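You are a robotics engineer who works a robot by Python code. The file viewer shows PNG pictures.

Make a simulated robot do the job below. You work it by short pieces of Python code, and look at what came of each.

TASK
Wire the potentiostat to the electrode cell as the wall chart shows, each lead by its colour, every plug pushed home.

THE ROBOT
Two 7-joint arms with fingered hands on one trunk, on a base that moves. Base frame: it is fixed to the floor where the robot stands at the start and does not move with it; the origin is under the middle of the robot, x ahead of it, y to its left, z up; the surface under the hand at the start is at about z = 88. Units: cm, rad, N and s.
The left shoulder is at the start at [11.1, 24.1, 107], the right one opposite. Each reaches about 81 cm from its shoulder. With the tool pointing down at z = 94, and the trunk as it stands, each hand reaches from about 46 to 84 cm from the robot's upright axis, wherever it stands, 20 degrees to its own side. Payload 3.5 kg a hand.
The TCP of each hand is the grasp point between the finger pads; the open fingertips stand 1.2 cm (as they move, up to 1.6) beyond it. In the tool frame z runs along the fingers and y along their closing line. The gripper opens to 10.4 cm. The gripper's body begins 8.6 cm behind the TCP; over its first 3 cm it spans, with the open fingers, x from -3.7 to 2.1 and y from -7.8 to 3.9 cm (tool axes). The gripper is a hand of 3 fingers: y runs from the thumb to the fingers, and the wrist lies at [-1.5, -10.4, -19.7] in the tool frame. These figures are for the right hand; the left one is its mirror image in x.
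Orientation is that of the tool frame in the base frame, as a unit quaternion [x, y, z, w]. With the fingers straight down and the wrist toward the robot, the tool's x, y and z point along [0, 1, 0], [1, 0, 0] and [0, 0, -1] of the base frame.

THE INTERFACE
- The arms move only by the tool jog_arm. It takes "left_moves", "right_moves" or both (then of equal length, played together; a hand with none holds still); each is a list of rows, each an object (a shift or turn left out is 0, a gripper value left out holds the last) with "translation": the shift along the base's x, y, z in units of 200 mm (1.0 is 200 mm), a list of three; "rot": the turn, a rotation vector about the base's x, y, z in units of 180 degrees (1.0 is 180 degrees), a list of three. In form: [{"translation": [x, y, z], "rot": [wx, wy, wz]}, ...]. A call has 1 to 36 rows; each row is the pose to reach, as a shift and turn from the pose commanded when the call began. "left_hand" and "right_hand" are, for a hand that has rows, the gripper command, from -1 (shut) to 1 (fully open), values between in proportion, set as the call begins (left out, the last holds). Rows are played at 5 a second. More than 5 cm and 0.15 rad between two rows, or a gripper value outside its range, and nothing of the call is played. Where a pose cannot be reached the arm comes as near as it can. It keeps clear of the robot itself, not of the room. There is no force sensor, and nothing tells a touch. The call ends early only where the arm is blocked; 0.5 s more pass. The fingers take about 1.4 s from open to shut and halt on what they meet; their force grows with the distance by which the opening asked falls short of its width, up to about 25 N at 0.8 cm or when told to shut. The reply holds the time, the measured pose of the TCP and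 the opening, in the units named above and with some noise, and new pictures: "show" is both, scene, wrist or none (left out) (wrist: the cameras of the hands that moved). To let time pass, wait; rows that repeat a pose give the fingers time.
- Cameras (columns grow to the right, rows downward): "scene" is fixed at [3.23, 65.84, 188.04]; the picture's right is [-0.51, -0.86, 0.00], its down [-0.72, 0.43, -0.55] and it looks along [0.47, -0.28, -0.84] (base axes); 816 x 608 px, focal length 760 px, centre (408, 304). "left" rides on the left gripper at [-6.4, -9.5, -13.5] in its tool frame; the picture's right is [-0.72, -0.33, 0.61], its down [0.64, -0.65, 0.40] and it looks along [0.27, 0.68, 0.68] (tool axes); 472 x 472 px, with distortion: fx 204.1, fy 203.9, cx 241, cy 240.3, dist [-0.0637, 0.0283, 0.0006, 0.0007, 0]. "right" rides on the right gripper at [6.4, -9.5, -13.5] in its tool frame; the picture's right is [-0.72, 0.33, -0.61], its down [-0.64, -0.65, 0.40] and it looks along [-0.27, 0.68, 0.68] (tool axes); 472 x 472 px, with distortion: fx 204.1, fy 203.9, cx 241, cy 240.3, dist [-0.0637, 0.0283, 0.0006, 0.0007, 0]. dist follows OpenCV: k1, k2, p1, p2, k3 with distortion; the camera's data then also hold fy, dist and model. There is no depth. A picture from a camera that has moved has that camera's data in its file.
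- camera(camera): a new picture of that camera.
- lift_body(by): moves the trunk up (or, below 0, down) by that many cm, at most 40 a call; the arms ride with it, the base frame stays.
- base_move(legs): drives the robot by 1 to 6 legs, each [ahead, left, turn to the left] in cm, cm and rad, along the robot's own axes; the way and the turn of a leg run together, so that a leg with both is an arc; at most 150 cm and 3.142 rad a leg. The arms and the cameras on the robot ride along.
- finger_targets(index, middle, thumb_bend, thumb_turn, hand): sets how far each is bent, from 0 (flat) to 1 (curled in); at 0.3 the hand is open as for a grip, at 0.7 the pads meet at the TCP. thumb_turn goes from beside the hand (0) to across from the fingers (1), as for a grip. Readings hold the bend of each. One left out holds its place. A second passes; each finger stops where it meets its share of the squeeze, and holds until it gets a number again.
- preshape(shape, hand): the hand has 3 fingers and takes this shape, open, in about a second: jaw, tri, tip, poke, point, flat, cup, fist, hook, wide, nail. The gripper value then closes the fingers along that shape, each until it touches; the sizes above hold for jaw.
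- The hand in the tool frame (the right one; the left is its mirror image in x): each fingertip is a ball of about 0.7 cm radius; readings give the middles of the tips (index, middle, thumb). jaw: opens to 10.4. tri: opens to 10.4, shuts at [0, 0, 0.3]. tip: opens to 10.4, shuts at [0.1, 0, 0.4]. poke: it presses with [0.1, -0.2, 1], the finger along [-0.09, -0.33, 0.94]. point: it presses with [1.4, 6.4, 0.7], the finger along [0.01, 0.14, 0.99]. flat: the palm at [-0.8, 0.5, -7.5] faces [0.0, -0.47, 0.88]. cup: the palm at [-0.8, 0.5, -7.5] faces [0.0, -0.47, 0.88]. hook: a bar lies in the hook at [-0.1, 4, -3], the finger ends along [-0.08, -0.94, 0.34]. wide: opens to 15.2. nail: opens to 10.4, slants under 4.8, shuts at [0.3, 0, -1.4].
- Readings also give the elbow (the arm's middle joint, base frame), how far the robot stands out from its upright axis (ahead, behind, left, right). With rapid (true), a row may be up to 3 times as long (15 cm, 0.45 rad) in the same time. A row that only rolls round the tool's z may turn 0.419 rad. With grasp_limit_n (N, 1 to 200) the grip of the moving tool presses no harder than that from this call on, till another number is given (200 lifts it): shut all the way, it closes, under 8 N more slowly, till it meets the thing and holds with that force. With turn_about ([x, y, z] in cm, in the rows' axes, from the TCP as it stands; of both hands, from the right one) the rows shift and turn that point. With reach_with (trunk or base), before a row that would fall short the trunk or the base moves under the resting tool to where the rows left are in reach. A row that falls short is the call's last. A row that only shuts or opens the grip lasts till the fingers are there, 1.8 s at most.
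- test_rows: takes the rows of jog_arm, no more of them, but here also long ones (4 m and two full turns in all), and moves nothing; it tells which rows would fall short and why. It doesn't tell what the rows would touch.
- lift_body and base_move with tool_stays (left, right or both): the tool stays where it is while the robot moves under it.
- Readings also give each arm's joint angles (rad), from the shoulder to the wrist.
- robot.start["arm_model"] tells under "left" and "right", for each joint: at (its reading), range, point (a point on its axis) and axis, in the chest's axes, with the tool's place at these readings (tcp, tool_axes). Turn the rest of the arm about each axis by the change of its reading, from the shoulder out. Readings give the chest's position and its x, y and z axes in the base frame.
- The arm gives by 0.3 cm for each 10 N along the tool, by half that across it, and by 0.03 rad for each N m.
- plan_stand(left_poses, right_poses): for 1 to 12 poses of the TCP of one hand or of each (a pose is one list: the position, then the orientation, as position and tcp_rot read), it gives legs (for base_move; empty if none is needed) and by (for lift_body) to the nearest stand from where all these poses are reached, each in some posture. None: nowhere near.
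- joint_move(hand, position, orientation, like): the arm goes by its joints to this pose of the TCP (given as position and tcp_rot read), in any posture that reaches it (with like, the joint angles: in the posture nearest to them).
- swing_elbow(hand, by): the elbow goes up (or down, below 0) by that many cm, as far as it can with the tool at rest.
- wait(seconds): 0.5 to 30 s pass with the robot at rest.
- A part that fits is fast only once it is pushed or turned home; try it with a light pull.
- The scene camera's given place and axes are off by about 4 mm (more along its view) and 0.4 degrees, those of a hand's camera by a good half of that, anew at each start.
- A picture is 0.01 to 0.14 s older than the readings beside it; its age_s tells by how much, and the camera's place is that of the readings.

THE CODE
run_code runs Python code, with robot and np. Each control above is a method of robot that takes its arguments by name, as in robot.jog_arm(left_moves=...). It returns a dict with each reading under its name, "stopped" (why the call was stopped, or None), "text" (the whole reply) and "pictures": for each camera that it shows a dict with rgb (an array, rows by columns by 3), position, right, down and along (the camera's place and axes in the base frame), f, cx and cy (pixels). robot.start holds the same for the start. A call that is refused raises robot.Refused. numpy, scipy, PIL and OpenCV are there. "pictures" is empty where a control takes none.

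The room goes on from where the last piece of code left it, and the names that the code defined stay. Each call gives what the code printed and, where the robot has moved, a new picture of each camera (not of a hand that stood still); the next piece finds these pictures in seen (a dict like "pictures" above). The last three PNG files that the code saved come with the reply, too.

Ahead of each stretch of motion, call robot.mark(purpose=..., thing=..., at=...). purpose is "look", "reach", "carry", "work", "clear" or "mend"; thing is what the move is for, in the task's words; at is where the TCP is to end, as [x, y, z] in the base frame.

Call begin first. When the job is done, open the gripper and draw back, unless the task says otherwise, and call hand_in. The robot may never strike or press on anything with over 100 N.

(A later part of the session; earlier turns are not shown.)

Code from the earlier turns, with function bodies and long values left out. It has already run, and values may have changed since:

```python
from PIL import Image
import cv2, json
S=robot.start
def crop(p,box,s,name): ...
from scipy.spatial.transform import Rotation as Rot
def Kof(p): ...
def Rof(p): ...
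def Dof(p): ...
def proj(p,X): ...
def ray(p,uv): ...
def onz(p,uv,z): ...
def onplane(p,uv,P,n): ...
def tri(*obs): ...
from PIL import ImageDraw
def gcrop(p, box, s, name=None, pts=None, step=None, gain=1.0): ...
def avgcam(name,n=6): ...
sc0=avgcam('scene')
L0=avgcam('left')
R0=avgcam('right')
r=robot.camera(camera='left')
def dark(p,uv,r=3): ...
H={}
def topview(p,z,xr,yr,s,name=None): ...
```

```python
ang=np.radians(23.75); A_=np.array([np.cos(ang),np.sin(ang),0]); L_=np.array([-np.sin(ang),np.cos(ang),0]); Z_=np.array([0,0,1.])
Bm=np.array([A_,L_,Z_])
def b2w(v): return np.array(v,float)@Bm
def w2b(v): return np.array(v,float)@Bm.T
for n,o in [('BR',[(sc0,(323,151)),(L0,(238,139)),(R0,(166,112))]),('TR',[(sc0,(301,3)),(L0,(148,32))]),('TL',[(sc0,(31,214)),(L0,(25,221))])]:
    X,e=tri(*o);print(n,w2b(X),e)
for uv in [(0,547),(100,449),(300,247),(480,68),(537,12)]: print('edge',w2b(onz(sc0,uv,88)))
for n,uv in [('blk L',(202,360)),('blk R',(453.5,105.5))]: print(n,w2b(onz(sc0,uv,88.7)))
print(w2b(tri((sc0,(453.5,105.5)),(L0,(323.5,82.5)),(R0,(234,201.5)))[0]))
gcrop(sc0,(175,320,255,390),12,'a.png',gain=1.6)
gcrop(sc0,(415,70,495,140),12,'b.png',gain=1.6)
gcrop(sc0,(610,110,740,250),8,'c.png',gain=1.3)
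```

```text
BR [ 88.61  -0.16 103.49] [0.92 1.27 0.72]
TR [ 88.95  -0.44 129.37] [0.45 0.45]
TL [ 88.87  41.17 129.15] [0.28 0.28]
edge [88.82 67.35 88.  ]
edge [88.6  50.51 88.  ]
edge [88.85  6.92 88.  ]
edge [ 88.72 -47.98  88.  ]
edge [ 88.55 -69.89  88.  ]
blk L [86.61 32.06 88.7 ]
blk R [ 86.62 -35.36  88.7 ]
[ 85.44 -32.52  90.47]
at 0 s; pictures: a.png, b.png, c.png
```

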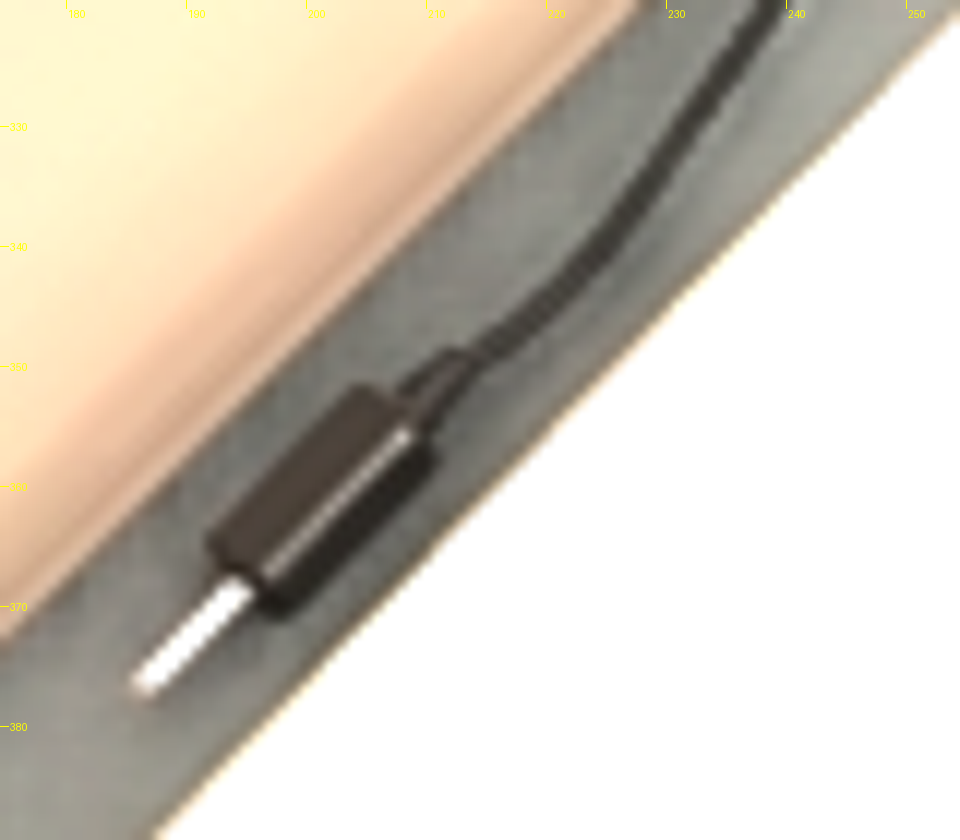

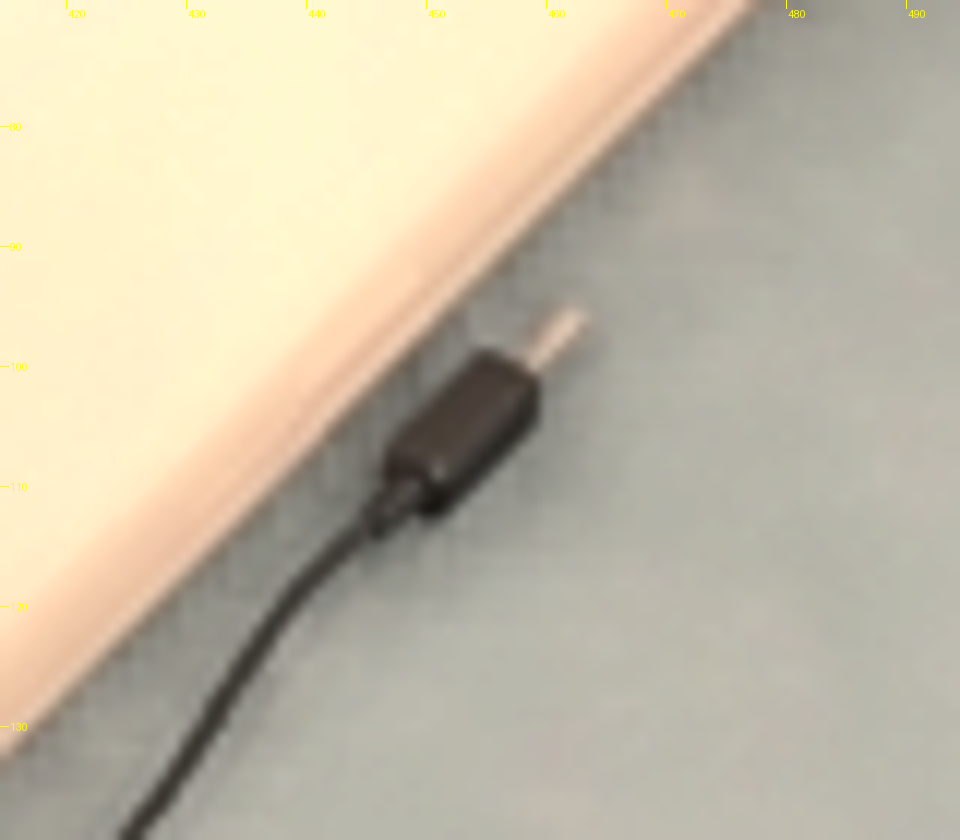

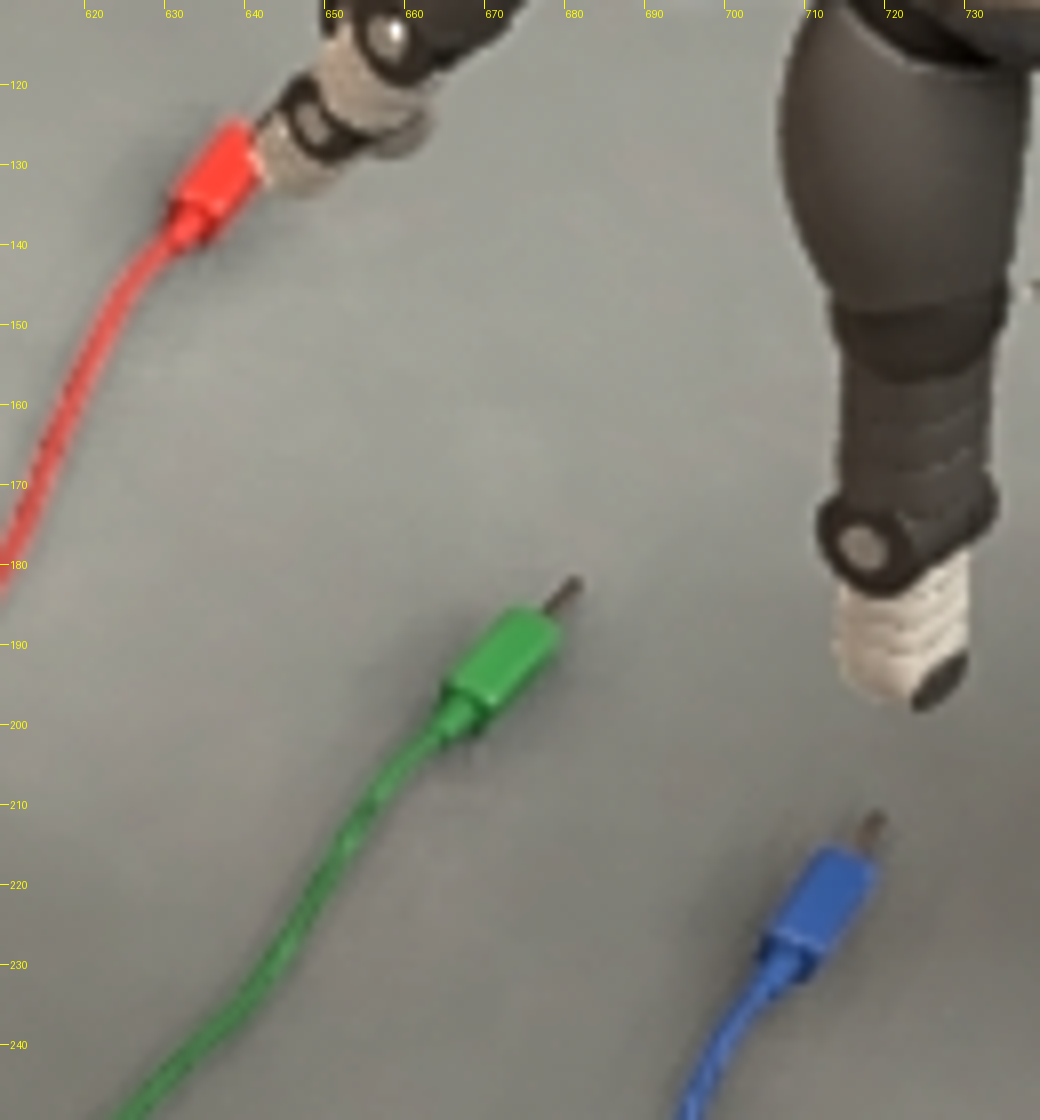

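```python
AM=S['arm_model']
def rodr(ax,a):
    K=np.array([[0,-ax[2],ax[1]],[ax[2],0,-ax[0]],[-ax[1],ax[0],0]]); return np.eye(3)+np.sin(a)*K+(1-np.cos(a))*K@K
MOD={h:dict(at=np.array(AM[h]['at']),rng=np.array(AM[h]['range']),pt=np.array(AM[h]['point']),ax=np.array([np.array(a)/np.linalg.norm(a) for a in AM[h]['axis']]),tcp=np.array(AM[h]['tcp']),R=Rot.from_matrix(np.array(AM[h]['tool_axes']).T).as_matrix()) for h in ('left','right')}
def fk(h,q,ch):
    m=MOD[h];R=ch[1].copy();t=ch[0].copy();P=[];Ax=[]
    for i in range(7):
        P.append(R@m['pt'][i]+t);Ax.append(R@m['ax'][i])
        Ri=rodr(m['ax'][i],q[i]-m['at'][i]); t=t+R@(m['pt'][i]-Ri@m['pt'][i]); R=R@Ri
    return R@m['tcp']+t,R@m['R'],np.array(P),np.array(Ax)
def chest(r): return np.array(r['chest position'],float),np.array(r['chest axes'],float).T
def ik(h,p,R,ch,q0,it=60,mid=0.0):
    q=np.array(q0,float);rng=MOD[h]['rng']
    for i in range(it):
        t,Rr,P,Ax=fk(h,q,ch); e=np.r_[(p-t)/25,Rot.from_matrix(R@Rr.T).as_rotvec()]
        if np.linalg.norm(e)<1e-4 and mid==0: break
        J=np.vstack([np.cross(Ax,t-P).T/25,Ax.T]); Ji=J.T@np.linalg.inv(J@J.T+2e-3*np.eye(6)); dq=Ji@e
        if mid and i<it-8:
            s=(q-rng.mean(1))/(np.diff(rng)[:,0]/2); dq+=(np.eye(7)-Ji@J)@(-mid*s**5)
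        q=np.clip(q+dq*min(1,0.4/max(1e-9,np.abs(dq).max())),rng[:,0]+.02,rng[:,1]-.02)
    t,Rr,P,Ax=fk(h,q,ch); return q,np.linalg.norm(p-t)+25*np.linalg.norm(Rot.from_matrix(R@Rr.T).as_rotvec()),P
for h in ('left','right'):
    t,R,P,Ax=fk(h,S[h+'_joint angles'],chest(S));print(h,t,S[h+'_position']);print(P)
    print('wrist in tool',(P[5]-t)@R,'flange',Ax[6]@R)
def toolR(h,p,u,th):
    # p: pin direction, u: plug's "up" (side the hand is on), pin on the camera side of the hand
    p=np.array(p,float);p/=np.linalg.norm(p);u=np.array(u,float);u-=p*(u@p);u/=np.linalg.norm(u);th=np.radians(th)
    z=-u*np.cos(th)+p*np.sin(th);x=(p*np.cos(th)+u*np.sin(th))*(1 if h=='right' else -1)
    return np.stack([x,np.cross(z,x),z],1)
def topb(p,z,ar,lr,s,name=None,gain=1.0):
    As=np.arange(ar[1],ar[0],-1/s); Ls=np.arange(lr[1],lr[0],-1/s)
    Y,X=np.meshgrid(Ls,As); W=b2w(np.stack([X.ravel(),Y.ravel(),np.full(X.size,z)],1)); uv=np.clip(proj(p,W),-1e4,1e4).astype(np.float32)
    c=(W-np.array(p['position']))@Rof(p).T; uv[(c[:,2]<0.45*np.linalg.norm(c,axis=1))]=-10
    a=cv2.remap(np.clip(p['rgb']*float(gain),0,255).astype(np.uint8),uv[:,0].reshape(X.shape),uv[:,1].reshape(X.shape),cv2.INTER_CUBIC)
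    im=Image.fromarray(a);d=ImageDraw.Draw(im); st=10 if s<15 else (5 if s<30 else (2 if s<55 else 1))
    for x in range(int(np.ceil(ar[0]/st))*st,int(np.floor(ar[1]))+1,st):
        r=(ar[1]-x)*s; d.line([0,r,12,r],fill=(255,255,0)); d.text((14,r-5),str(x),fill=(255,255,0))
        for y in range(int(np.ceil(lr[0]/st))*st,int(np.floor(lr[1]))+1,st):
            c=(lr[1]-y)*s; d.ellipse([c-1,r-1,c+1,r+1],fill=(255,255,0))
    for y in range(int(np.ceil(lr[0]/st))*st,int(np.floor(lr[1]))+1,st):
        c=(lr[1]-y)*s; d.line([c,0,c,12],fill=(255,255,0)); d.text((c+2,14),str(y),fill=(255,255,0))
    if name: im.save(name)
    return im
topb(sc0,88.3,(15,95),(-80,75),9,'a.png',1.3)
gcrop(R0,(0,300,472,472),3,'b.png',gain=2)
```

```text
left [ 34.64  44.92 113.99] [34.65, 44.93, 114.07]
[[ 11.12  17.37 107.01]
 [ 11.12  24.07 107.01]
 [ 11.12  33.12 107.01]
 [ 12.38  54.23 109.59]
 [ 16.5   53.54 117.98]
 [ 24.22  46.4  133.73]
 [ 27.52  46.4  129.32]]
wrist in tool [  1.51 -10.44 -19.73] flange [ 0.  -0.6 -0.8]
right [ 40.22   7.73 124.01] [40.17, 7.68, 123.93]
[[ 11.12 -17.33 107.01]
 [ 11.12 -24.03 107.01]
 [ 17.17 -23.01 113.66]
 [ 30.25 -18.   129.72]
 [ 31.58 -10.69 135.42]
 [ 29.79   6.22 143.75]
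 [ 33.1    6.22 139.35]]
wrist in tool [ -1.51 -10.45 -19.72] flange [0.  0.6 0.8]
at 0 s; pictures: a.png, b.png
```

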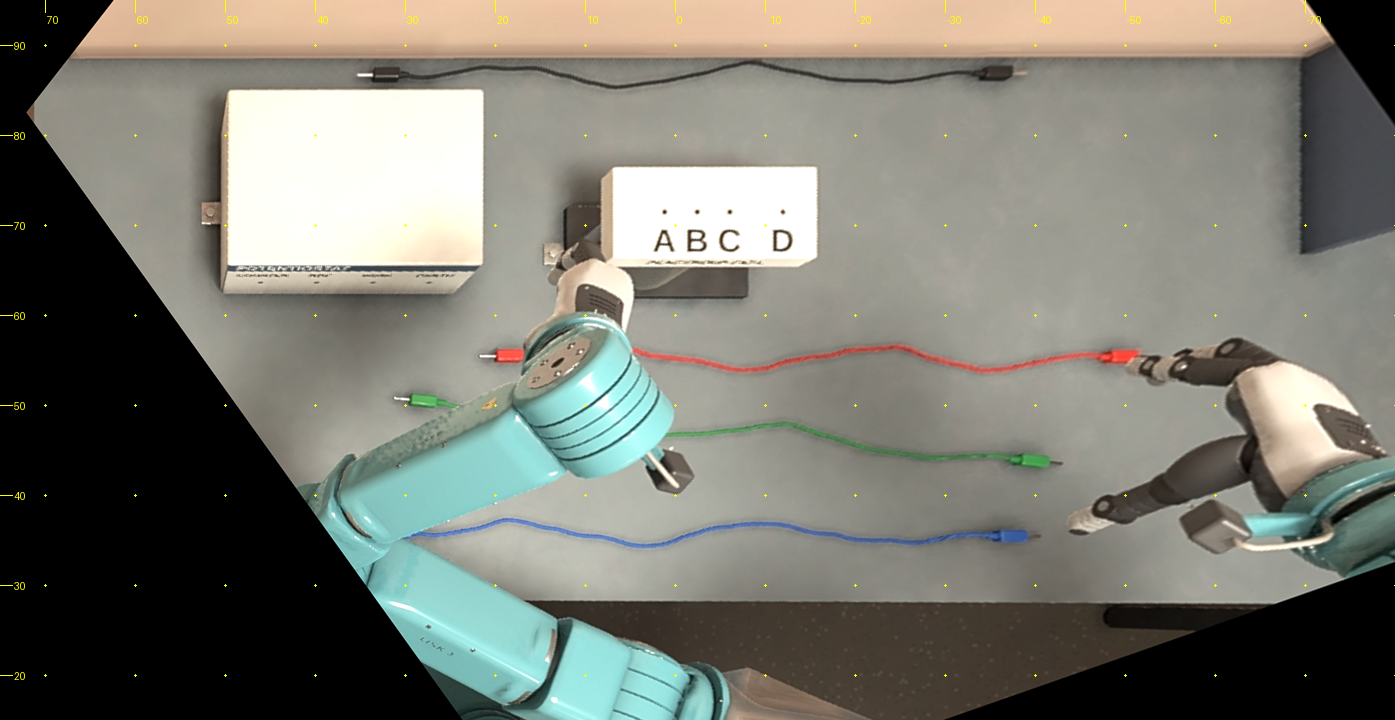

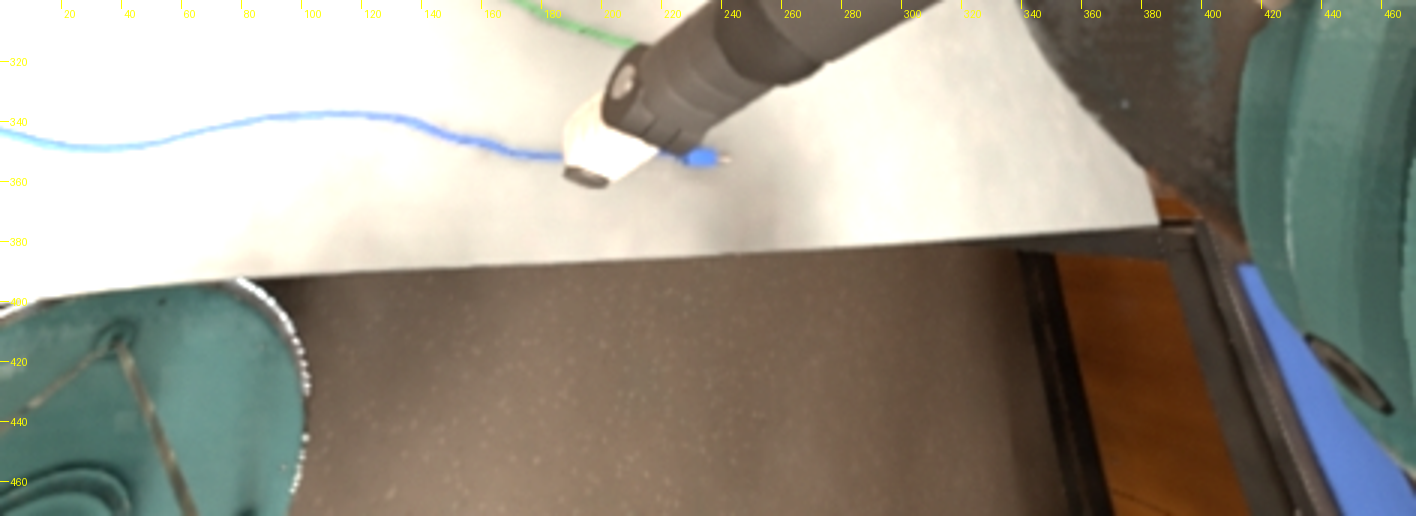

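```python
print('base corner',[w2b(onz(R0,uv,z)) for uv,z in [((100,440),25),((80,394),25),((100,440),35)]], 'bench ends',w2b(onz(R0,(385,375),88)),w2b(onz(L0,(147,362),88)),w2b(onz(L0,(172,465),88)),'leg',w2b(onz(R0,(345,385),5)))
Rz=lambda d:Rot.from_euler('z',d,degrees=True).as_matrix()
def chest_b(a,l,hd,z=130,pitch=8,fw=6):
    R=Rz(hd); return np.array([a,l,z])+R@np.array([fw,0,0]), R@Rot.from_euler('y',pitch,degrees=True).as_matrix()
a1=np.array([1.,0,0]);l1=np.array([0,1.,0]);z1=Z_
rs=np.random.RandomState(0)
def sols(h,p,R,ch,n=14):
    out=[];rng=MOD[h]['rng']
    for i in range(n):
        q,e,P=ik(h,np.array(p,float),R,ch,rs.uniform(rng[:,0],rng[:,1])*0.7,it=70,mid=0.3)
        if e<0.05:
            m=np.minimum(q-rng[:,0],rng[:,1]-q).min()
            if not any(np.abs(q-o[0]).max()<0.5 for o in out): out.append((q,m,P[3]))
    return sorted(out,key=lambda o:-o[1])
def uroll(phi): return np.array([0,-np.sin(np.radians(phi)),np.cos(np.radians(phi))])
def uaz(az): return -np.array([np.cos(np.radians(az)),np.sin(np.radians(az)),0])
th=40
ch=chest_b(0,25,15)
for n,p,R in [('gL',(50.7,28.5,88.7),toolR('right',l1,z1,th)),('bL',(36,32,88.7),toolR('right',l1,z1,th)),('E0',(60,29,92.3),toolR('right',a1,uroll(0),th)),('E40',(60,29,92.3),toolR('right',a1,uroll(40),th)),('C40',(60,47,92.3),toolR('right',a1,uroll(40),th)),('C60',(60,47,92.3),toolR('right',a1,uroll(60),th))]:
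    print(n)
    for q,m,el in sols('right',p,R,ch)[:3]: print('   ',q,round(m,2),el)
ch=chest_b(0,8,0)
for n,p,R in [('bR',(36,-22,88.7),toolR('right',-l1,z1,th)),('rR',(55,-33,88.7),toolR('right',-l1,z1,th)),('cell az0',(66.5,5,103),toolR('right',-z1,uaz(0),th)),('cell az90',(66.5,5,103),toolR('right',-z1,uaz(90),th)),('cell az-90',(66.5,5,103),toolR('right',-z1,uaz(-90),th)),('cell az135',(66.5,5,103),toolR('right',-z1,uaz(135),th))]:
    print(n)
    for q,m,el in sols('right',p,R,ch)[:3]: print('   ',q,round(m,2),el)
```

```text
base corner [array([  7.77, -20.25,  25.  ]), array([21.95, -8.85, 25.  ]), array([ 10.08, -18.4 ,  35.  ])] bench ends [  27.97 -127.78   88.  ] [89.08 71.3  88.  ] [62.58 73.15 88.  ] leg [  12.72 -237.15    5.  ]
gL
    [ 0.23  0.46 -0.56  1.87  0.23 -0.79  1.22] 0.64 [ 21.82  -6.4  102.32]
bL
    [-0.16  0.29 -0.64  2.15 -0.22 -0.86  1.29] 0.36 [  9.52  -4.71 101.  ]
    [ 0.36  0.64 -1.25  2.15  2.78  1.05 -1.13] 0.08 [ 24.22  -9.73 104.67]
E0
    [ 1.47 -0.1  -2.11  1.02 -2.15  1.69  0.26] 0.3 [ 40.12  16.42 121.16]
    [ 1.47 -0.1  -2.12  1.03  1.   -1.69 -2.88] 0.12 [ 40.13  16.47 121.24]
    [ 0.69 -0.32 -0.48  1.02 -0.92 -1.72  2.53] 0.08 [ 27.39  18.7  107.01]
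E40
    [ 1.5   0.37 -1.96  1.58  0.77 -1.25 -2.48] 0.53 [ 43.36   3.14 122.57]
    [ 0.44 -0.22 -0.26  1.58 -0.46 -1.49  2.5 ] 0.18 [ 23.1   13.8  102.62]
    [ 0.43 -0.29 -0.19  1.58  2.62  1.46 -0.71] 0.11 [ 22.03  15.52 102.97]
C40
    [ 1.35 -0.29 -1.78  0.68  0.85 -1.21 -2.78] 0.11 [ 36.2   21.51 119.27]
C60
    [ 1.36 -0.03 -1.8   1.06  0.74 -0.97 -2.44] 0.37 [ 39.98  14.69 118.71]
    [ 1.4  -0.04 -1.89  1.06 -2.35  0.94  0.75] 0.36 [ 40.24  15.1  119.79]
bR
    [ 1.43  0.44 -2.09  1.43 -1.44  1.77  1.29] 0.24 [ 34.8  -26.6  120.38]
    [ 1.4   0.45 -2.04  1.43  1.66 -1.8  -1.85] 0.21 [ 34.41 -26.97 119.72]
rR
cell az0
    [ 1.47  0.46 -1.64  1.44  0.86 -0.4  -0.5 ] 0.86 [ 35.4  -26.91 122.81]
    [ 1.09  0.38 -1.04  1.44  0.86 -0.7  -0.98] 0.78 [ 32.39 -24.89 114.12]
    [ 1.76  0.38 -2.1   1.44 -2.75  0.21 -2.82] 0.11 [ 36.95 -24.91 129.77]
cell az90
cell az-90
cell az135
at 0 s; pictures: none, as the robot has not moved
```

```python
def rope(path,n=35,Ltot=69.):
    P=np.stack([np.full(n,86.5),np.linspace(-35,32,n)],1); seg=Ltot/(n-1); P[:,0]+=0.9*np.sin(np.arange(n)*0.6)
    w=np.ones(n); w[-1]=0.25; w[0]=0; tr=[]; snaps=[]
    cur=P[0].copy()
    for tgt in path:
        tgt=np.array(tgt,float);k=int(np.linalg.norm(tgt-cur)/0.4)+1
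        for s in range(1,k+1):
            P[0]=cur+(tgt-cur)*s/k
            for it in range(4):
                D=P[1:]-P[:-1];d=np.linalg.norm(D,axis=1);T=D/d[:,None];C=d-seg
                J=np.zeros((n-1,n,2));J[np.arange(n-1),np.arange(n-1)]=-T;J[np.arange(n-1),np.arange(1,n)]=T;J=J.reshape(n-1,-1)
                W=np.repeat(w,2);lam=np.linalg.solve((J*W)@J.T+1e-4*np.eye(n-1),-C);P+=(W*(J.T@lam)).reshape(n,2)
                for i in range(1,n):
                    a,l=P[i]
                    if 61.7<a<72.5 and -8.5<l<13:
                        o=[a-61.7,72.5-a,l+8.5];j=int(np.argmin(o))
                        if j==0:P[i,0]=61.7
                        elif j==1:P[i,0]=72.5
                        else:P[i,1]=-8.5
            tr.append(P[-1].copy())
        cur=tgt;snaps.append(P.copy())
    return snaps,np.array(tr)
ims=[]
for path in [[(78,-35),(58,-25),(44,-5),(38,25),(38,55),(55,47)],[(78,-35),(55,-45),(36,-30),(32,10),(36,58),(55,47)]]:
    sn,tr=rope(path); im=topb(sc0,88.3,(25,92),(-60,70),7,gain=1.3); d=ImageDraw.Draw(im)
    f=lambda P:[((70-l)*7,(92-a)*7) for a,l in P]
    for i,P in enumerate(sn): d.line(f(P),fill=(255,255,0) if i<len(sn)-1 else (255,0,255),width=2)
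    d.line(f(tr),fill=(0,255,255)); ims.append(np.array(im)); print(sn[-1][-1])
Image.fromarray(np.vstack(ims)).save('a.png')
```

```text
[64.51 -8.5 ]
[61.23 -7.04]
at 0 s; pictures: a.png
```

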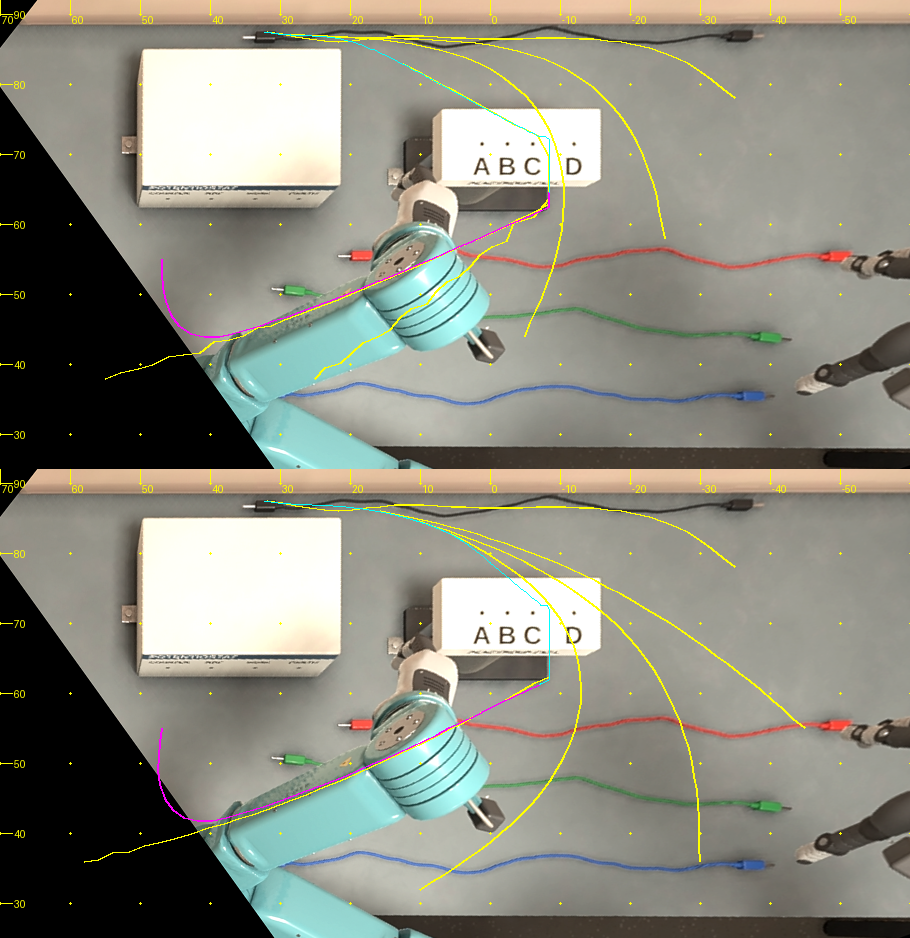

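```python
import time
def bestq(h,p,R,ch,q0):
    # follow the self-motion from q0 and keep the posture with the best margins and an elbow clear of chest and bench
    rng=MOD[h]['rng'];best=None
    q,e,P=ik(h,np.array(p,float),R,ch,q0,it=40)
    if e>0.05: return None
    for sg in (1,-1):
        qq=q.copy();nv=None
        for i in range(9):
            t,Rr,P,Ax=fk(h,qq,ch);J=np.vstack([np.cross(Ax,t-P).T/25,Ax.T]);n=np.linalg.svd(J)[2][-1]
            n=n*sg*np.sign(n[2]) if nv is None else n*np.sign(n@nv);nv=n
            el=(P[3]-ch[0])@ch[1];m=np.minimum(qq-rng[:,0],rng[:,1]-qq).min()
            sc_=min(m,(np.hypot(el[0]*1.1,el[1])-21)/10,(P[3][2]-102)/10)
            if best is None or sc_>best[0]: best=(sc_,qq.copy(),P[3])
            qq,e,P=ik(h,np.array(p,float),R,ch,qq+0.2*n,it=6)
            if e>0.05:break
    return best
def toolRn(h,p,u,th):  # pin on the side away from the camera
    R=toolR(h,p,u,th); return R*np.array([-1,-1,1])
qp=np.array([0.23,0.46,-0.56,1.87,0.23,-0.79,1.22]);qi=np.array([0.6,0,-0.5,1.5,-0.3,-1.4,2.5])
t0=time.time();res=[]
for lb in (30,38,46):
  for hd in (-10,5,20):
    for z in (125,137,148):
        ch=chest_b(0,lb,hd,z);o=[]
        for p,R,q0 in [((55.7,19,88.7),toolR('right',l1,z1,42),qp),((36,32,88.7),toolR('right',l1,z1,42),qp),((60,29,92.3),toolR('right',a1,uroll(20),42),qi),((60,41,92.3),toolR('right',a1,uroll(20),42),qi),((60,47,92.3),toolRn('right',a1,uroll(0),42),qp)]:
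            b=bestq('right',p,R,ch,q0);o.append(-1 if b is None else b[0])
        print(lb,hd,z,np.array(o))
print(time.time()-t0)
```

```text
30 -10 125 [ 0.95  0.41 -1.   -1.   -1.  ]
30 -10 137 [ 0.74  0.82 -1.   -1.   -1.  ]
30 -10 148 [-1.    0.62 -1.   -1.   -1.  ]
30 5 125 [ 0.77  0.23  0.12 -1.    0.44]
30 5 137 [ 1.13  0.65  0.2  -1.    0.27]
30 5 148 [ 0.5   0.76 -1.   -1.   -1.  ]
30 20 125 [ 0.57  0.08 -0.25  0.09  0.84]
30 20 137 [0.97 0.53 0.36 0.09 0.72]
30 20 148 [ 0.9   0.75  0.18 -1.    0.4 ]
38 -10 125 [ 1.    0.32  0.29 -1.    0.29]
38 -10 137 [ 0.84  0.73  0.21 -1.   -1.  ]
38 -10 148 [-1.   0.8 -1.  -1.  -1. ]
38 5 125 [0.83 0.15 0.13 0.17 0.7 ]
38 5 137 [1.04 0.58 0.39 0.13 0.57]
38 5 148 [ 0.17  0.89  0.2  -1.   -1.  ]
38 20 125 [ 0.66  0.04  0.03 -0.07  0.72]
38 20 137 [1.06 0.49 0.44 0.27 0.97]
38 20 148 [ 0.75  0.81  0.32 -1.    0.73]
46 -10 125 [0.94 0.31 0.3  0.2  0.54]
46 -10 137 [ 0.68  0.73  0.37 -1.    0.38]
46 -10 148 [-1.    0.99 -1.   -1.   -1.  ]
46 5 125 [0.96 0.16 0.16 0.15 0.87]
46 5 137 [1.01 0.59 0.48 0.3  0.82]
46 5 148 [-1.    1.12  0.35 -1.    0.54]
46 20 125 [ 0.82  0.09  0.16 -0.01  0.58]
46 20 137 [1.23 0.52 0.51 0.4  0.9 ]
46 20 148 [0.26 0.92 0.44 0.25 0.96]
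4.109349727630615
at 0 s; pictures: none, as the robot has not moved
```

```python
LOG=[]
def keep(r):
    global cur
    cur=r;LOG.append({k:v for k,v in r.items() if k!='pictures'})
    if r.get('stopped'): print('STOPPED:',r['stopped'])
    return r
cur=S
robot.mark(purpose='reach',thing='green lead, plug for the potentiostat',at=b2w((50.7,28.5,100)).tolist())
r=keep(robot.lift_body(by=28));print(r['text'])
```

```text
time_s: 4.0
left_position: [34.77, 44.84, 141.89]
left_tcp_rot: [0.708, 0.706, 0.002, 0.001]
left_grip_width: 10.37
left_shape: jaw
left_bend: [0.3, 0.3, 0.3, 0.97]
left_fingertips: [[-0.55, 5.68, 0.34], [1.14, 5.93, 0.48], [-0.11, -5.9, 0.17]]
left_joint angles: [0.298, 1.791, 0.503, 1.819, 1.791, -1.62, 0.346]
left_elbow: [4.11, 53.27, 143.74]
right_position: [40.17, 7.59, 151.94]
right_tcp_rot: [0.707, 0.707, -0.001, -0.001]
right_grip_width: 10.35
right_shape: jaw
right_bend: [0.3, 0.3, 0.3, 0.97]
right_fingertips: [[0.59, 5.76, 0.3], [-1.06, 5.89, 0.41], [-0.05, -5.95, 0.19]]
right_joint angles: [2.429, -0.147, -1.342, 0.962, -1.541, 1.836, -2.011]
right_elbow: [23.16, -16.94, 157.21]
trunk travel left (down, up): [-44.9, 30.5]
robot x, y, heading: [-0.08, 0.01, 0.004]
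stands out: [47.8, 24.0, 59.8, 30.0]
chest position: [1.35, 0.01, 135.61]
chest axes: [[0.9992, 0.0, -0.0392], [0.0, 1.0, 0.0], [0.0392, 0.0, 0.9992]]
at 4 s; pictures: scene, right, left
```

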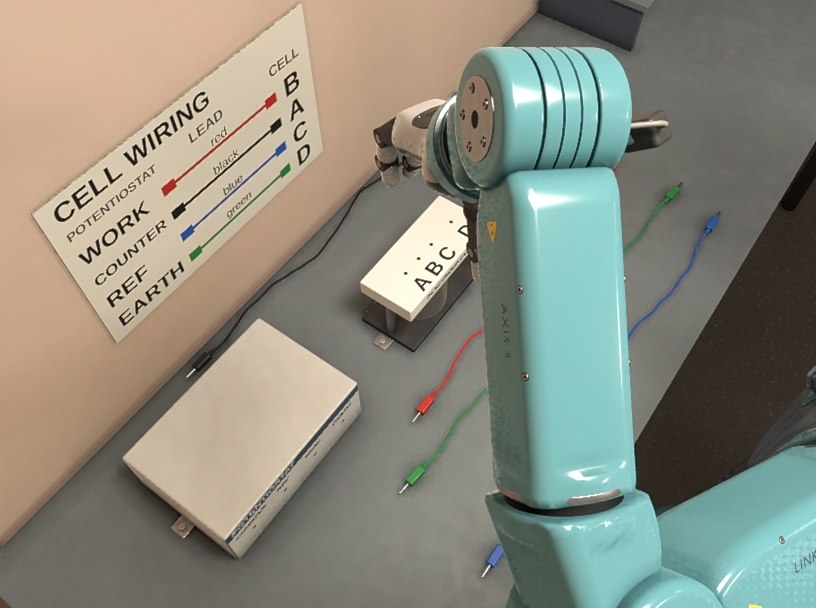

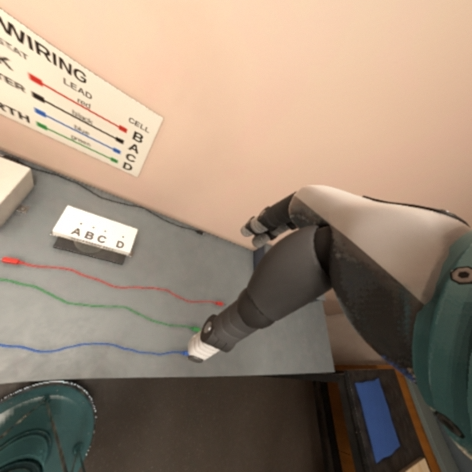

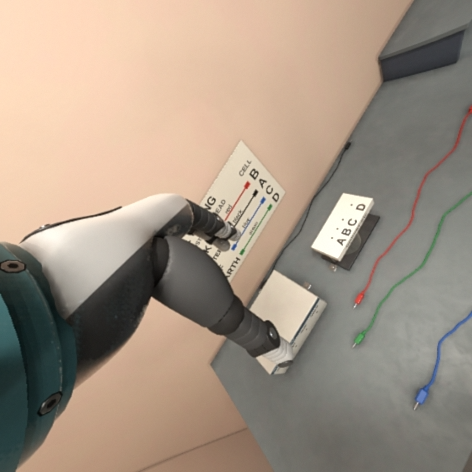

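```python
sc1=avgcam('scene',4);L1=avgcam('left',4);R1=avgcam('right',4)
print('floor line',[w2b(onz(L1,uv,0)) for uv in [(246,429),(190,455)]])
print('base outline',[np.linalg.norm(onz(R1,uv,z)[:2]) for z in (15,25,35) for uv in [(97,410),(80,384),(85,450)]])
Ry=lambda d:Rot.from_euler('y',d,degrees=True).as_matrix()
Rx=lambda d:Rot.from_euler('x',d,degrees=True).as_matrix()
RnatB=np.array([[0,1,0],[1,0,0],[0,0,-1.]]).T
Robs=Rz(-22)@Ry(-35)@RnatB
MIR=np.array([1,1,-1,1,-1,-1,-1])
for lb in (36,42,48):
  for hd in (10,20,30):
        ch=chest_b(1.5,lb,hd,135.6,2.2,1.35);o=[]
        for p,R,q0 in [((55.7,19,88.7),toolR('right',l1,z1,42),qp),((36,32,88.7),toolR('right',l1,z1,42),qp),((60,29,92.3),toolR('right',a1,uroll(20),42),qi),((60,41,92.3),toolR('right',a1,uroll(20),42),qi),((60,47,92.3),toolRn('right',a1,uroll(0),42),qp)]:
            b=bestq('right',p,R,ch,q0);o.append(-1 if b is None else b[0])
        b=bestq('left',(61,61,102.5),Robs,ch,qp*MIR);o.append(-1 if b is None else b[0])
        print(lb,hd,np.array(o))
```

```text
floor line [array([ 96.23, 136.15,   0.  ]), array([123.38, 192.98,   0.  ])]
base outline [np.float64(24.066545704043754), np.float64(24.09034740805743), np.float64(22.38592452989819), np.float64(23.492549544385962), np.float64(24.52666277174916), np.float64(20.608506348017425), np.float64(23.105923932359968), np.float64(25.002606838045992), np.float64(19.11311722641138)]
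36 10 [1.2  0.56 0.36 0.09 0.58 1.01]
36 20 [1.07 0.49 0.43 0.21 0.85 0.77]
36 30 [0.97 0.43 0.4  0.27 1.01 0.42]
42 10 [1.03 0.55 0.45 0.26 0.77 0.86]
42 20 [1.17 0.49 0.48 0.34 1.03 0.65]
42 30 [1.08 0.43 0.44 0.38 0.89 0.38]
48 10 [0.99 0.58 0.55 0.36 0.94 0.69]
48 20 [1.16 0.49 0.49 0.43 0.97 0.51]
48 30 [ 1.19  0.19  0.46  0.4   0.81 -1.  ]
at 4 s; pictures: none, as the robot has not moved
```

```python
def legs_to(a,l,hd,n=2):
    x,y,h=cur['robot x, y, heading'];T=b2w((a,l,0))[:2];h1=ang+np.radians(hd);d=(T-np.array([x,y]))/n;dh=(h1-h)/n;out=[]
    for i in range(n):
        hm=h+dh*(i+.5);k=1 if abs(dh)<1e-6 else (dh/2)/np.sin(dh/2)
        out.append([float(k*(np.cos(hm)*d[0]+np.sin(hm)*d[1])),float(k*(-np.sin(hm)*d[0]+np.cos(hm)*d[1])),float(dh)])
    return out
def stand():
    x,y,h=cur['robot x, y, heading'];return w2b((x,y,0))[:2],np.degrees(h-ang)
lg=legs_to(0.7,42,17);print(lg)
r=keep(robot.base_move(legs=lg));print(r['text']);print(stand())
```

```text
[[-4.5078746998529775, 20.605221205930437, 0.35361083509384467], [2.9063647433437803, 20.891364704909737, 0.35361083509384467]]
time_s: 7.5
left_position: [-18.02, 96.0, 141.98]
left_tcp_rot: [0.424, 0.906, -0.001, -0.001]
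left_grip_width: 10.37
left_shape: jaw
left_bend: [0.3, 0.3, 0.3, 0.97]
left_fingertips: [[-0.55, 5.68, 0.34], [1.14, 5.93, 0.48], [-0.11, -5.9, 0.17]]
left_joint angles: [0.293, 1.796, 0.503, 1.812, 1.798, -1.62, 0.342]
left_elbow: [-46.72, 82.48, 144.15]
right_position: [10.09, 70.94, 151.95]
right_tcp_rot: [0.423, 0.906, -0.002, -0.002]
right_grip_width: 10.35
right_shape: jaw
right_bend: [0.3, 0.3, 0.3, 0.97]
right_fingertips: [[0.59, 5.76, 0.3], [-1.06, 5.89, 0.41], [-0.05, -5.95, 0.19]]
right_joint angles: [2.431, -0.147, -1.342, 0.958, -1.541, 1.836, -2.012]
right_elbow: [13.14, 41.33, 157.2]
trunk travel left (down, up): [-44.9, 30.5]
robot x, y, heading: [-16.24, 39.49, 0.697]
stands out: [47.8, 24.0, 59.7, 30.1]
chest position: [-14.67, 40.23, 135.61]
chest axes: [[0.7664, 0.6412, -0.0393], [-0.6417, 0.767, 0.0008], [0.0306, 0.0246, 0.9992]]
(array([ 1.04, 42.69]), np.float64(16.185158320618374))
at 7 s; pictures: scene, right, left
```

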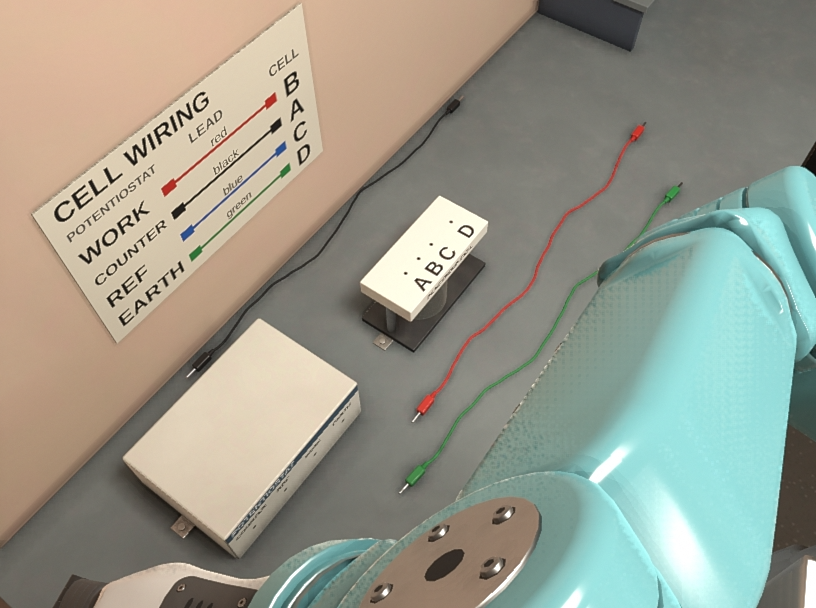

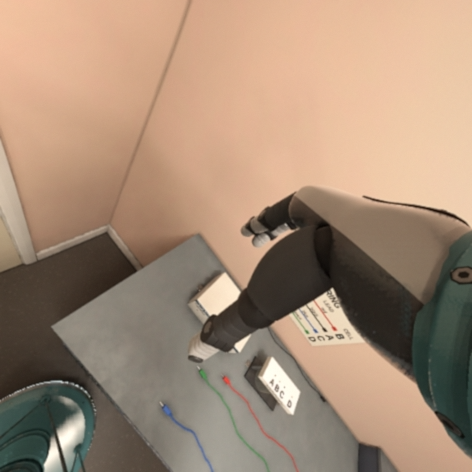

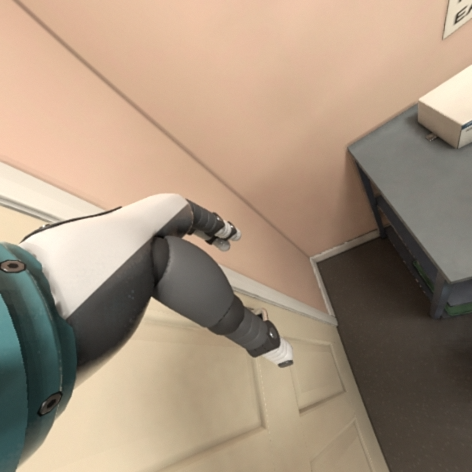

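```python
sc2=avgcam('scene',4)
def chb(r=None):
    p,R=chest(r or cur); return w2b(p),Bm@Rot.from_matrix(R).as_matrix()
def poseb(h,r=None):
    r=r or cur; return w2b(r[h+'_position']),Bm@Rot.from_quat(r[h+'_tcp_rot']).as_matrix()
def quatw(Rb): return Rot.from_matrix(Bm.T@Rb).as_quat().tolist()
TH=42
gL=w2b(onz(sc2,(414.5,475.5),88.7));print(gL,w2b(onz(sc2,(399.2,492.5),88.7)))
plan={}
for h,p,R,q0 in [('right',gL+[0,-2,7],toolR('right',l1,z1,TH),qp),('left',np.array([61,62,104.]),Robs,qp*MIR)]:
    b=bestq(h,p,R,chb(),q0);plan[h]=(p,R,b[1]);print(h,b)
    qs=np.array(cur[h+'_joint angles'])
    for s in np.linspace(0,1,8):
        t,Rr,P,Ax=fk(h,qs+(b[1]-qs)*s,chb());print('  ',t,'elbow',P[3],'wrist',P[5])
```

```text
[50.46 28.21 88.7 ] [50.75 31.35 88.7 ]
right (np.float64(0.6685244003640729), array([ 0.42,  1.26, -1.11,  1.84, -0.05, -0.19,  2.18]), array([ 24.47,  -5.13, 125.25]))
   [ 37.91  60.91 152.12] elbow [ 28.2   32.52 157.49] wrist [ 28.34  56.54 171.87]
   [ 41.65  64.75 146.73] elbow [ 35.74  28.41 151.56] wrist [ 40.63  52.3  165.29]
   [ 46.66  65.26 142.61] elbow [ 40.4   23.41 143.63] wrist [ 50.02  47.04 155.15]
   [ 53.26  61.91 136.23] elbow [ 41.57  17.61 135.31] wrist [ 55.33  40.72 143.08]
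   [ 58.23  55.31 126.18] elbow [ 39.44  11.31 128.29] wrist [ 56.22  33.55 130.97]
   [ 59.01  46.69 114.54] elbow [ 34.9    5.01 123.93] wrist [ 53.16  25.96 120.61]
   [ 55.95  37.   104.03] elbow [ 29.39  -0.68 122.94] wrist [ 47.28  18.54 113.23]
   [50.46 26.21 95.7 ] elbow [ 24.47  -5.13 125.25] wrist [ 40.01  11.89 109.35]
left (np.float64(0.7593715424953402), array([ 0.85,  0.36, -1.01,  1.27,  0.68, -0.3 ,  0.16]), array([ 17.  ,  80.54, 116.67]))
   [ 22.22  95.1  142.15] elbow [ -9.71  94.43 144.03] wrist [ 11.82  93.63 161.9 ]
   [ 26.98 100.5  135.76] elbow [ -8.34  95.93 137.81] wrist [ 14.04 100.47 154.01]
   [ 32.5  103.15 127.73] elbow [ -5.67  96.23 131.81] wrist [ 17.95 103.92 144.7 ]
   [ 38.88 102.1  119.27] elbow [ -1.91  95.29 126.45] wrist [ 23.34 103.52 135.3 ]
   [ 45.78  97.03 111.8 ] elbow [  2.64  93.13 122.09] wrist [ 29.51  99.3  126.98]
   [ 52.49  88.19 106.49] elbow [  7.6   89.84 118.95] wrist [ 35.48  91.8  120.57]
   [ 57.96  76.21 103.92] elbow [ 12.53  85.58 117.15] wrist [ 40.27  81.93 116.35]
   [ 61.  62. 104.] elbow [ 17.    80.54 116.67] wrist [ 43.14  70.84 114.17]
at 7 s; pictures: none, as the robot has not moved
```

```python
p,R,_=plan['right'];q,e,P=ik('right',p,R,chb(),qp);print(q,e,P[3])
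qs=np.array(cur['right_joint angles'])
for s in np.linspace(0,1,6):
    t,Rr,P,Ax=fk('right',qs+(q-qs)*s,chb());print('  ',t,'elbow',P[3],'wrist',P[5])
robot.mark(purpose='reach',thing='green lead, plug for the potentiostat',at=b2w((50.5,28.2,88.8)).tolist())
r=keep(robot.preshape(shape='tip',hand='right'))
r=keep(robot.joint_move(hand='right',position=b2w(p).tolist(),orientation=quatw(R),like=q.tolist()));print(r['text'])
```

```text
[-0.04  1.08 -0.47  1.84  0.8  -0.31  1.11] 0.00035998648566321794 [ 19.88  -4.4  119.99]
   [ 37.91  60.91 152.12] elbow [ 28.2   32.52 157.49] wrist [ 28.34  56.54 171.87]
   [ 36.72  66.75 146.98] elbow [ 38.68  27.74 146.28] wrist [ 45.01  50.99 160.53]
   [ 46.82  63.12 147.17] elbow [ 41.49  20.69 132.16] wrist [ 54.8   42.54 143.52]
   [ 61.43  51.88 134.08] elbow [ 36.59  11.87 120.9 ] wrist [ 55.54  31.75 126.3 ]
   [ 63.09  37.96 112.34] elbow [ 27.61   2.84 116.71] wrist [ 49.09  20.62 114.27]
   [50.46 26.21 95.7 ] elbow [ 19.88  -4.4  119.99] wrist [ 40.01  11.89 109.35]
time_s: 13.2
left_position: [-17.92, 96.12, 142.02]
left_tcp_rot: [0.424, 0.906, -0.001, 0.0]
left_grip_width: 10.37
left_shape: jaw
left_bend: [0.3, 0.3, 0.3, 0.97]
left_fingertips: [[-0.55, 5.68, 0.34], [1.14, 5.93, 0.48], [-0.11, -5.9, 0.17]]
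left_joint angles: [0.293, 1.798, 0.503, 1.81, 1.799, -1.62, 0.342]
left_elbow: [-46.72, 82.48, 144.15]
right_position: [35.58, 44.35, 95.69]
right_tcp_rot: [0.511, 0.782, 0.194, -0.3]
right_grip_width: 9.78
right_shape: tip
right_bend: [0.31, 0.93, 0.3, 0.97]
right_fingertips: [[-0.1, 5.77, 0.23], [-0.92, -0.34, -4.67], [-0.03, -6.01, 0.18]]
right_joint angles: [-0.047, 1.08, -0.457, 1.848, 0.812, -0.316, 1.107]
right_elbow: [19.7, 4.27, 120.01]
trunk travel left (down, up): [-44.9, 30.5]
robot x, y, heading: [-16.25, 39.51, 0.697]
stands out: [49.3, 24.0, 59.8, 57.6]
chest position: [-14.71, 40.3, 135.4]
chest axes: [[0.7663, 0.6413, -0.0395], [-0.6418, 0.7669, 0.0], [0.0303, 0.0254, 0.9992]]
at 13 s; pictures: scene, right
```

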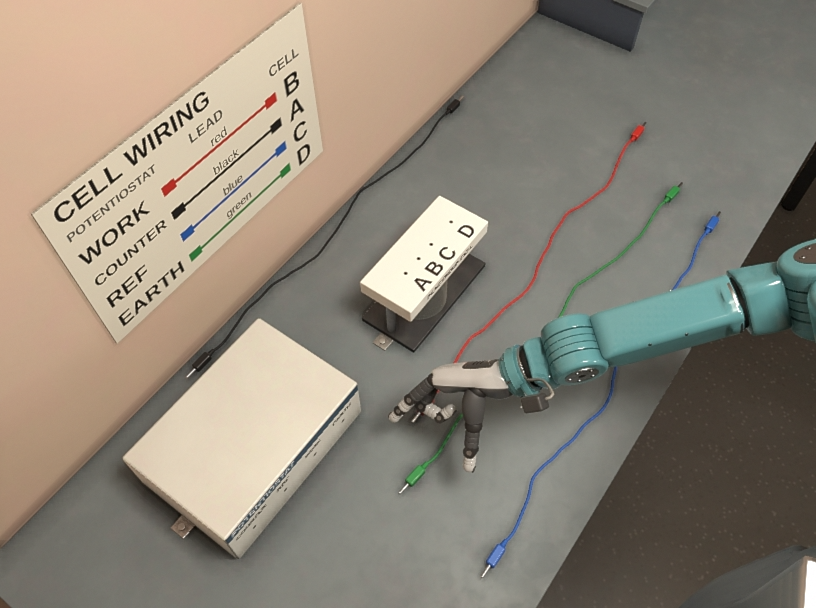

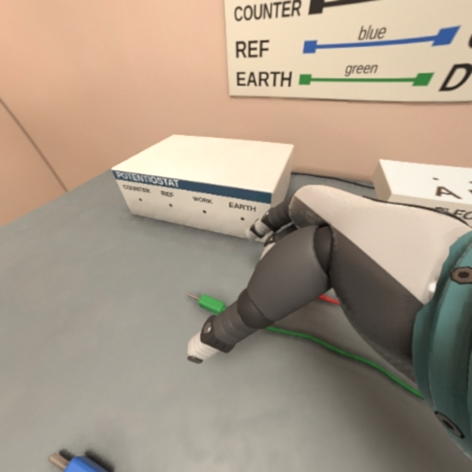

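```python
from scipy.spatial.transform import Slerp
from scipy.interpolate import PchipInterpolator
R2=avgcam('right',6);sc3=avgcam('scene',4)
CMD={'right':(plan['right'][0].copy(),plan['right'][1].copy()),'left':poseb('left')}
def resync(h): CMD[h]=poseb(h)
def path(h,wps,v=4.0,w=0.125,n=None,ease=True):
    # smooth path through bench-frame waypoints (p,R), sampled to rows
    Ps=np.array([CMD[h][0]]+[np.array(x[0],float) for x in wps]);Rs=[CMD[h][1]]
    for x in wps: Rs.append(Rs[-1] if x[1] is None else x[1])
    Rs=Rot.from_matrix(np.array(Rs))
    vs=[x[2] if len(x)>2 else v for x in wps]
    d=np.maximum(np.linalg.norm(np.diff(Ps,axis=0),axis=1)/vs,(Rs[1:]*Rs[:-1].inv()).magnitude()/w);d=np.maximum(d,1e-3)
    T=np.r_[0,np.cumsum(d)];f=PchipInterpolator(T,Ps) if len(T)>2 else (lambda t:Ps[0]+np.outer(t/T[-1],Ps[1]-Ps[0]));sl=Slerp(T,Rs)
    m=n or max(1,int(np.ceil(T[-1]*(1.15 if ease and T[-1]>3 else 1)-1e-6)))
    while True:
        s=np.arange(1,m+1)/m
        if ease and m>3: s=0.75*s+0.25*(0.5-0.5*np.cos(np.pi*s))
        t=np.clip(s*T[-1],0,T[-1]);P=f(t);R=sl(t)
        Pa=np.vstack([Ps[0],P]);Ra=Rot.concatenate([Rs[0],R])
        if np.linalg.norm(np.diff(Pa,axis=0),axis=1).max()<4.9 and (Ra[1:]*Ra[:-1].inv()).magnitude().max()<0.147: break
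        m+=1
    return [(P[i],R[i].as_matrix()) for i in range(m)]
def rows(h,pp):
    p0,R0_=CMD[h]
    return [{'translation':(b2w(p-p0)/20).tolist(),'rot':(b2w(Rot.from_matrix(R@R0_.T).as_rotvec())/np.pi).tolist()} for p,R in pp]
def test(h,pp):
    k=max(1,int(np.ceil(len(pp)/36)));q=pp[k-1::k]
    if q[-1] is not pp[-1]: q=q+[pp[-1]]
    r=robot.test_rows(**{h+'_moves':rows(h,q)});print(len(pp),'rows:',r['text']);return r
def jog(h,pp,grip=None,**kw):
    a={h+'_moves':rows(h,pp)}
    if grip is not None: a[h+'_hand']=float(grip)
    r=keep(robot.jog_arm(**a,**kw));CMD[h]=(np.array(pp[-1][0]),np.array(pp[-1][1]))
    p,R=poseb(h);e=Rot.from_matrix(R@CMD[h][1].T).as_rotvec()
    print(h,'t',r['time_s'],'at',p,'err',p-CMD[h][0],'rot err deg',np.degrees(e),'grip',r[h+'_grip_width'],'q',r[h+'_joint angles'],'elbow',w2b(r[h+'_elbow']))
    if r.get('stopped') or np.linalg.norm(p-CMD[h][0])>1: print(r['text'])
    return r
gv=lambda w:w/10.4*2-1
pp=path('left',[((61,62,104),Robs)]);test('left',pp)
```

```text
19 rows: left hand would fall short: row 15, 16, 17, 18, 19 (row 15: joint 1, 2 at its end (1 is at the shoulder); short by 1.6 cm and 0.017 rad; another posture of the arm reaches the last pose; with reach_with the robot looks for a place from which the rows are in reach)
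left fingertips at the last pose, as now bent (base frame): [[35.7, 80.8, 107.1], [35.8, 82.6, 107.0], [26.0, 81.1, 100.4]]
at 16 s; pictures: scene
```

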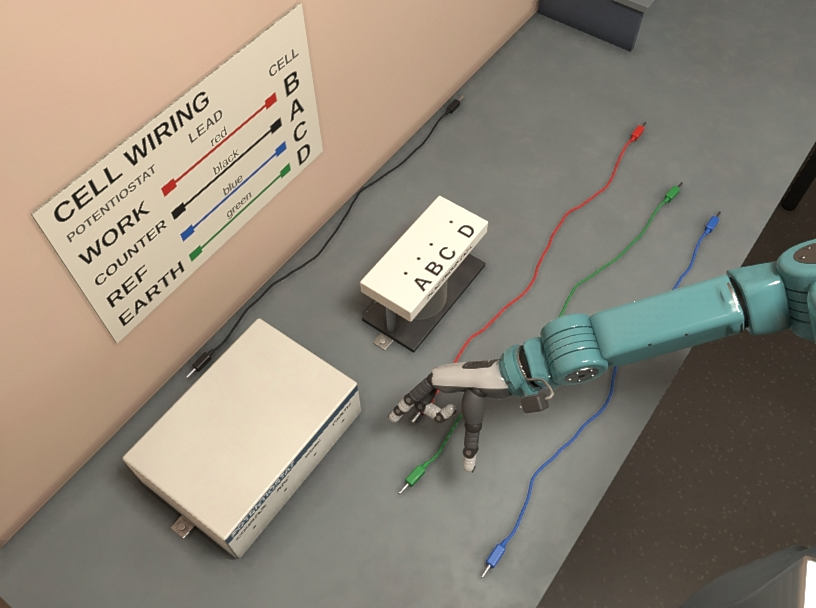

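```python
p=np.array([61,62,105.]);q,e,P=ik('left',p,Robs,chb(),plan['left'][2])
robot.mark(purpose='look',thing='potentiostat sockets, second view for lining up the plugs',at=b2w(p).tolist())
r=keep(robot.joint_move(hand='left',position=b2w(p).tolist(),orientation=quatw(Robs),like=q.tolist()));CMD['left']=(p,Robs);print(poseb('left')[0],r['left_joint angles'])
L2=avgcam('left',6);sc3=avgcam('scene',4)
gcrop(L2,(236,0,472,300),4,'a.png')
gcrop(R2,(100,150,300,330),6,'b.png')
```

```text
[ 60.93  62.   104.81] [0.85, 0.36, -0.988, 1.3, 0.674, -0.335, 0.166]
at 21 s; pictures: scene, left, a.png, b.png
```

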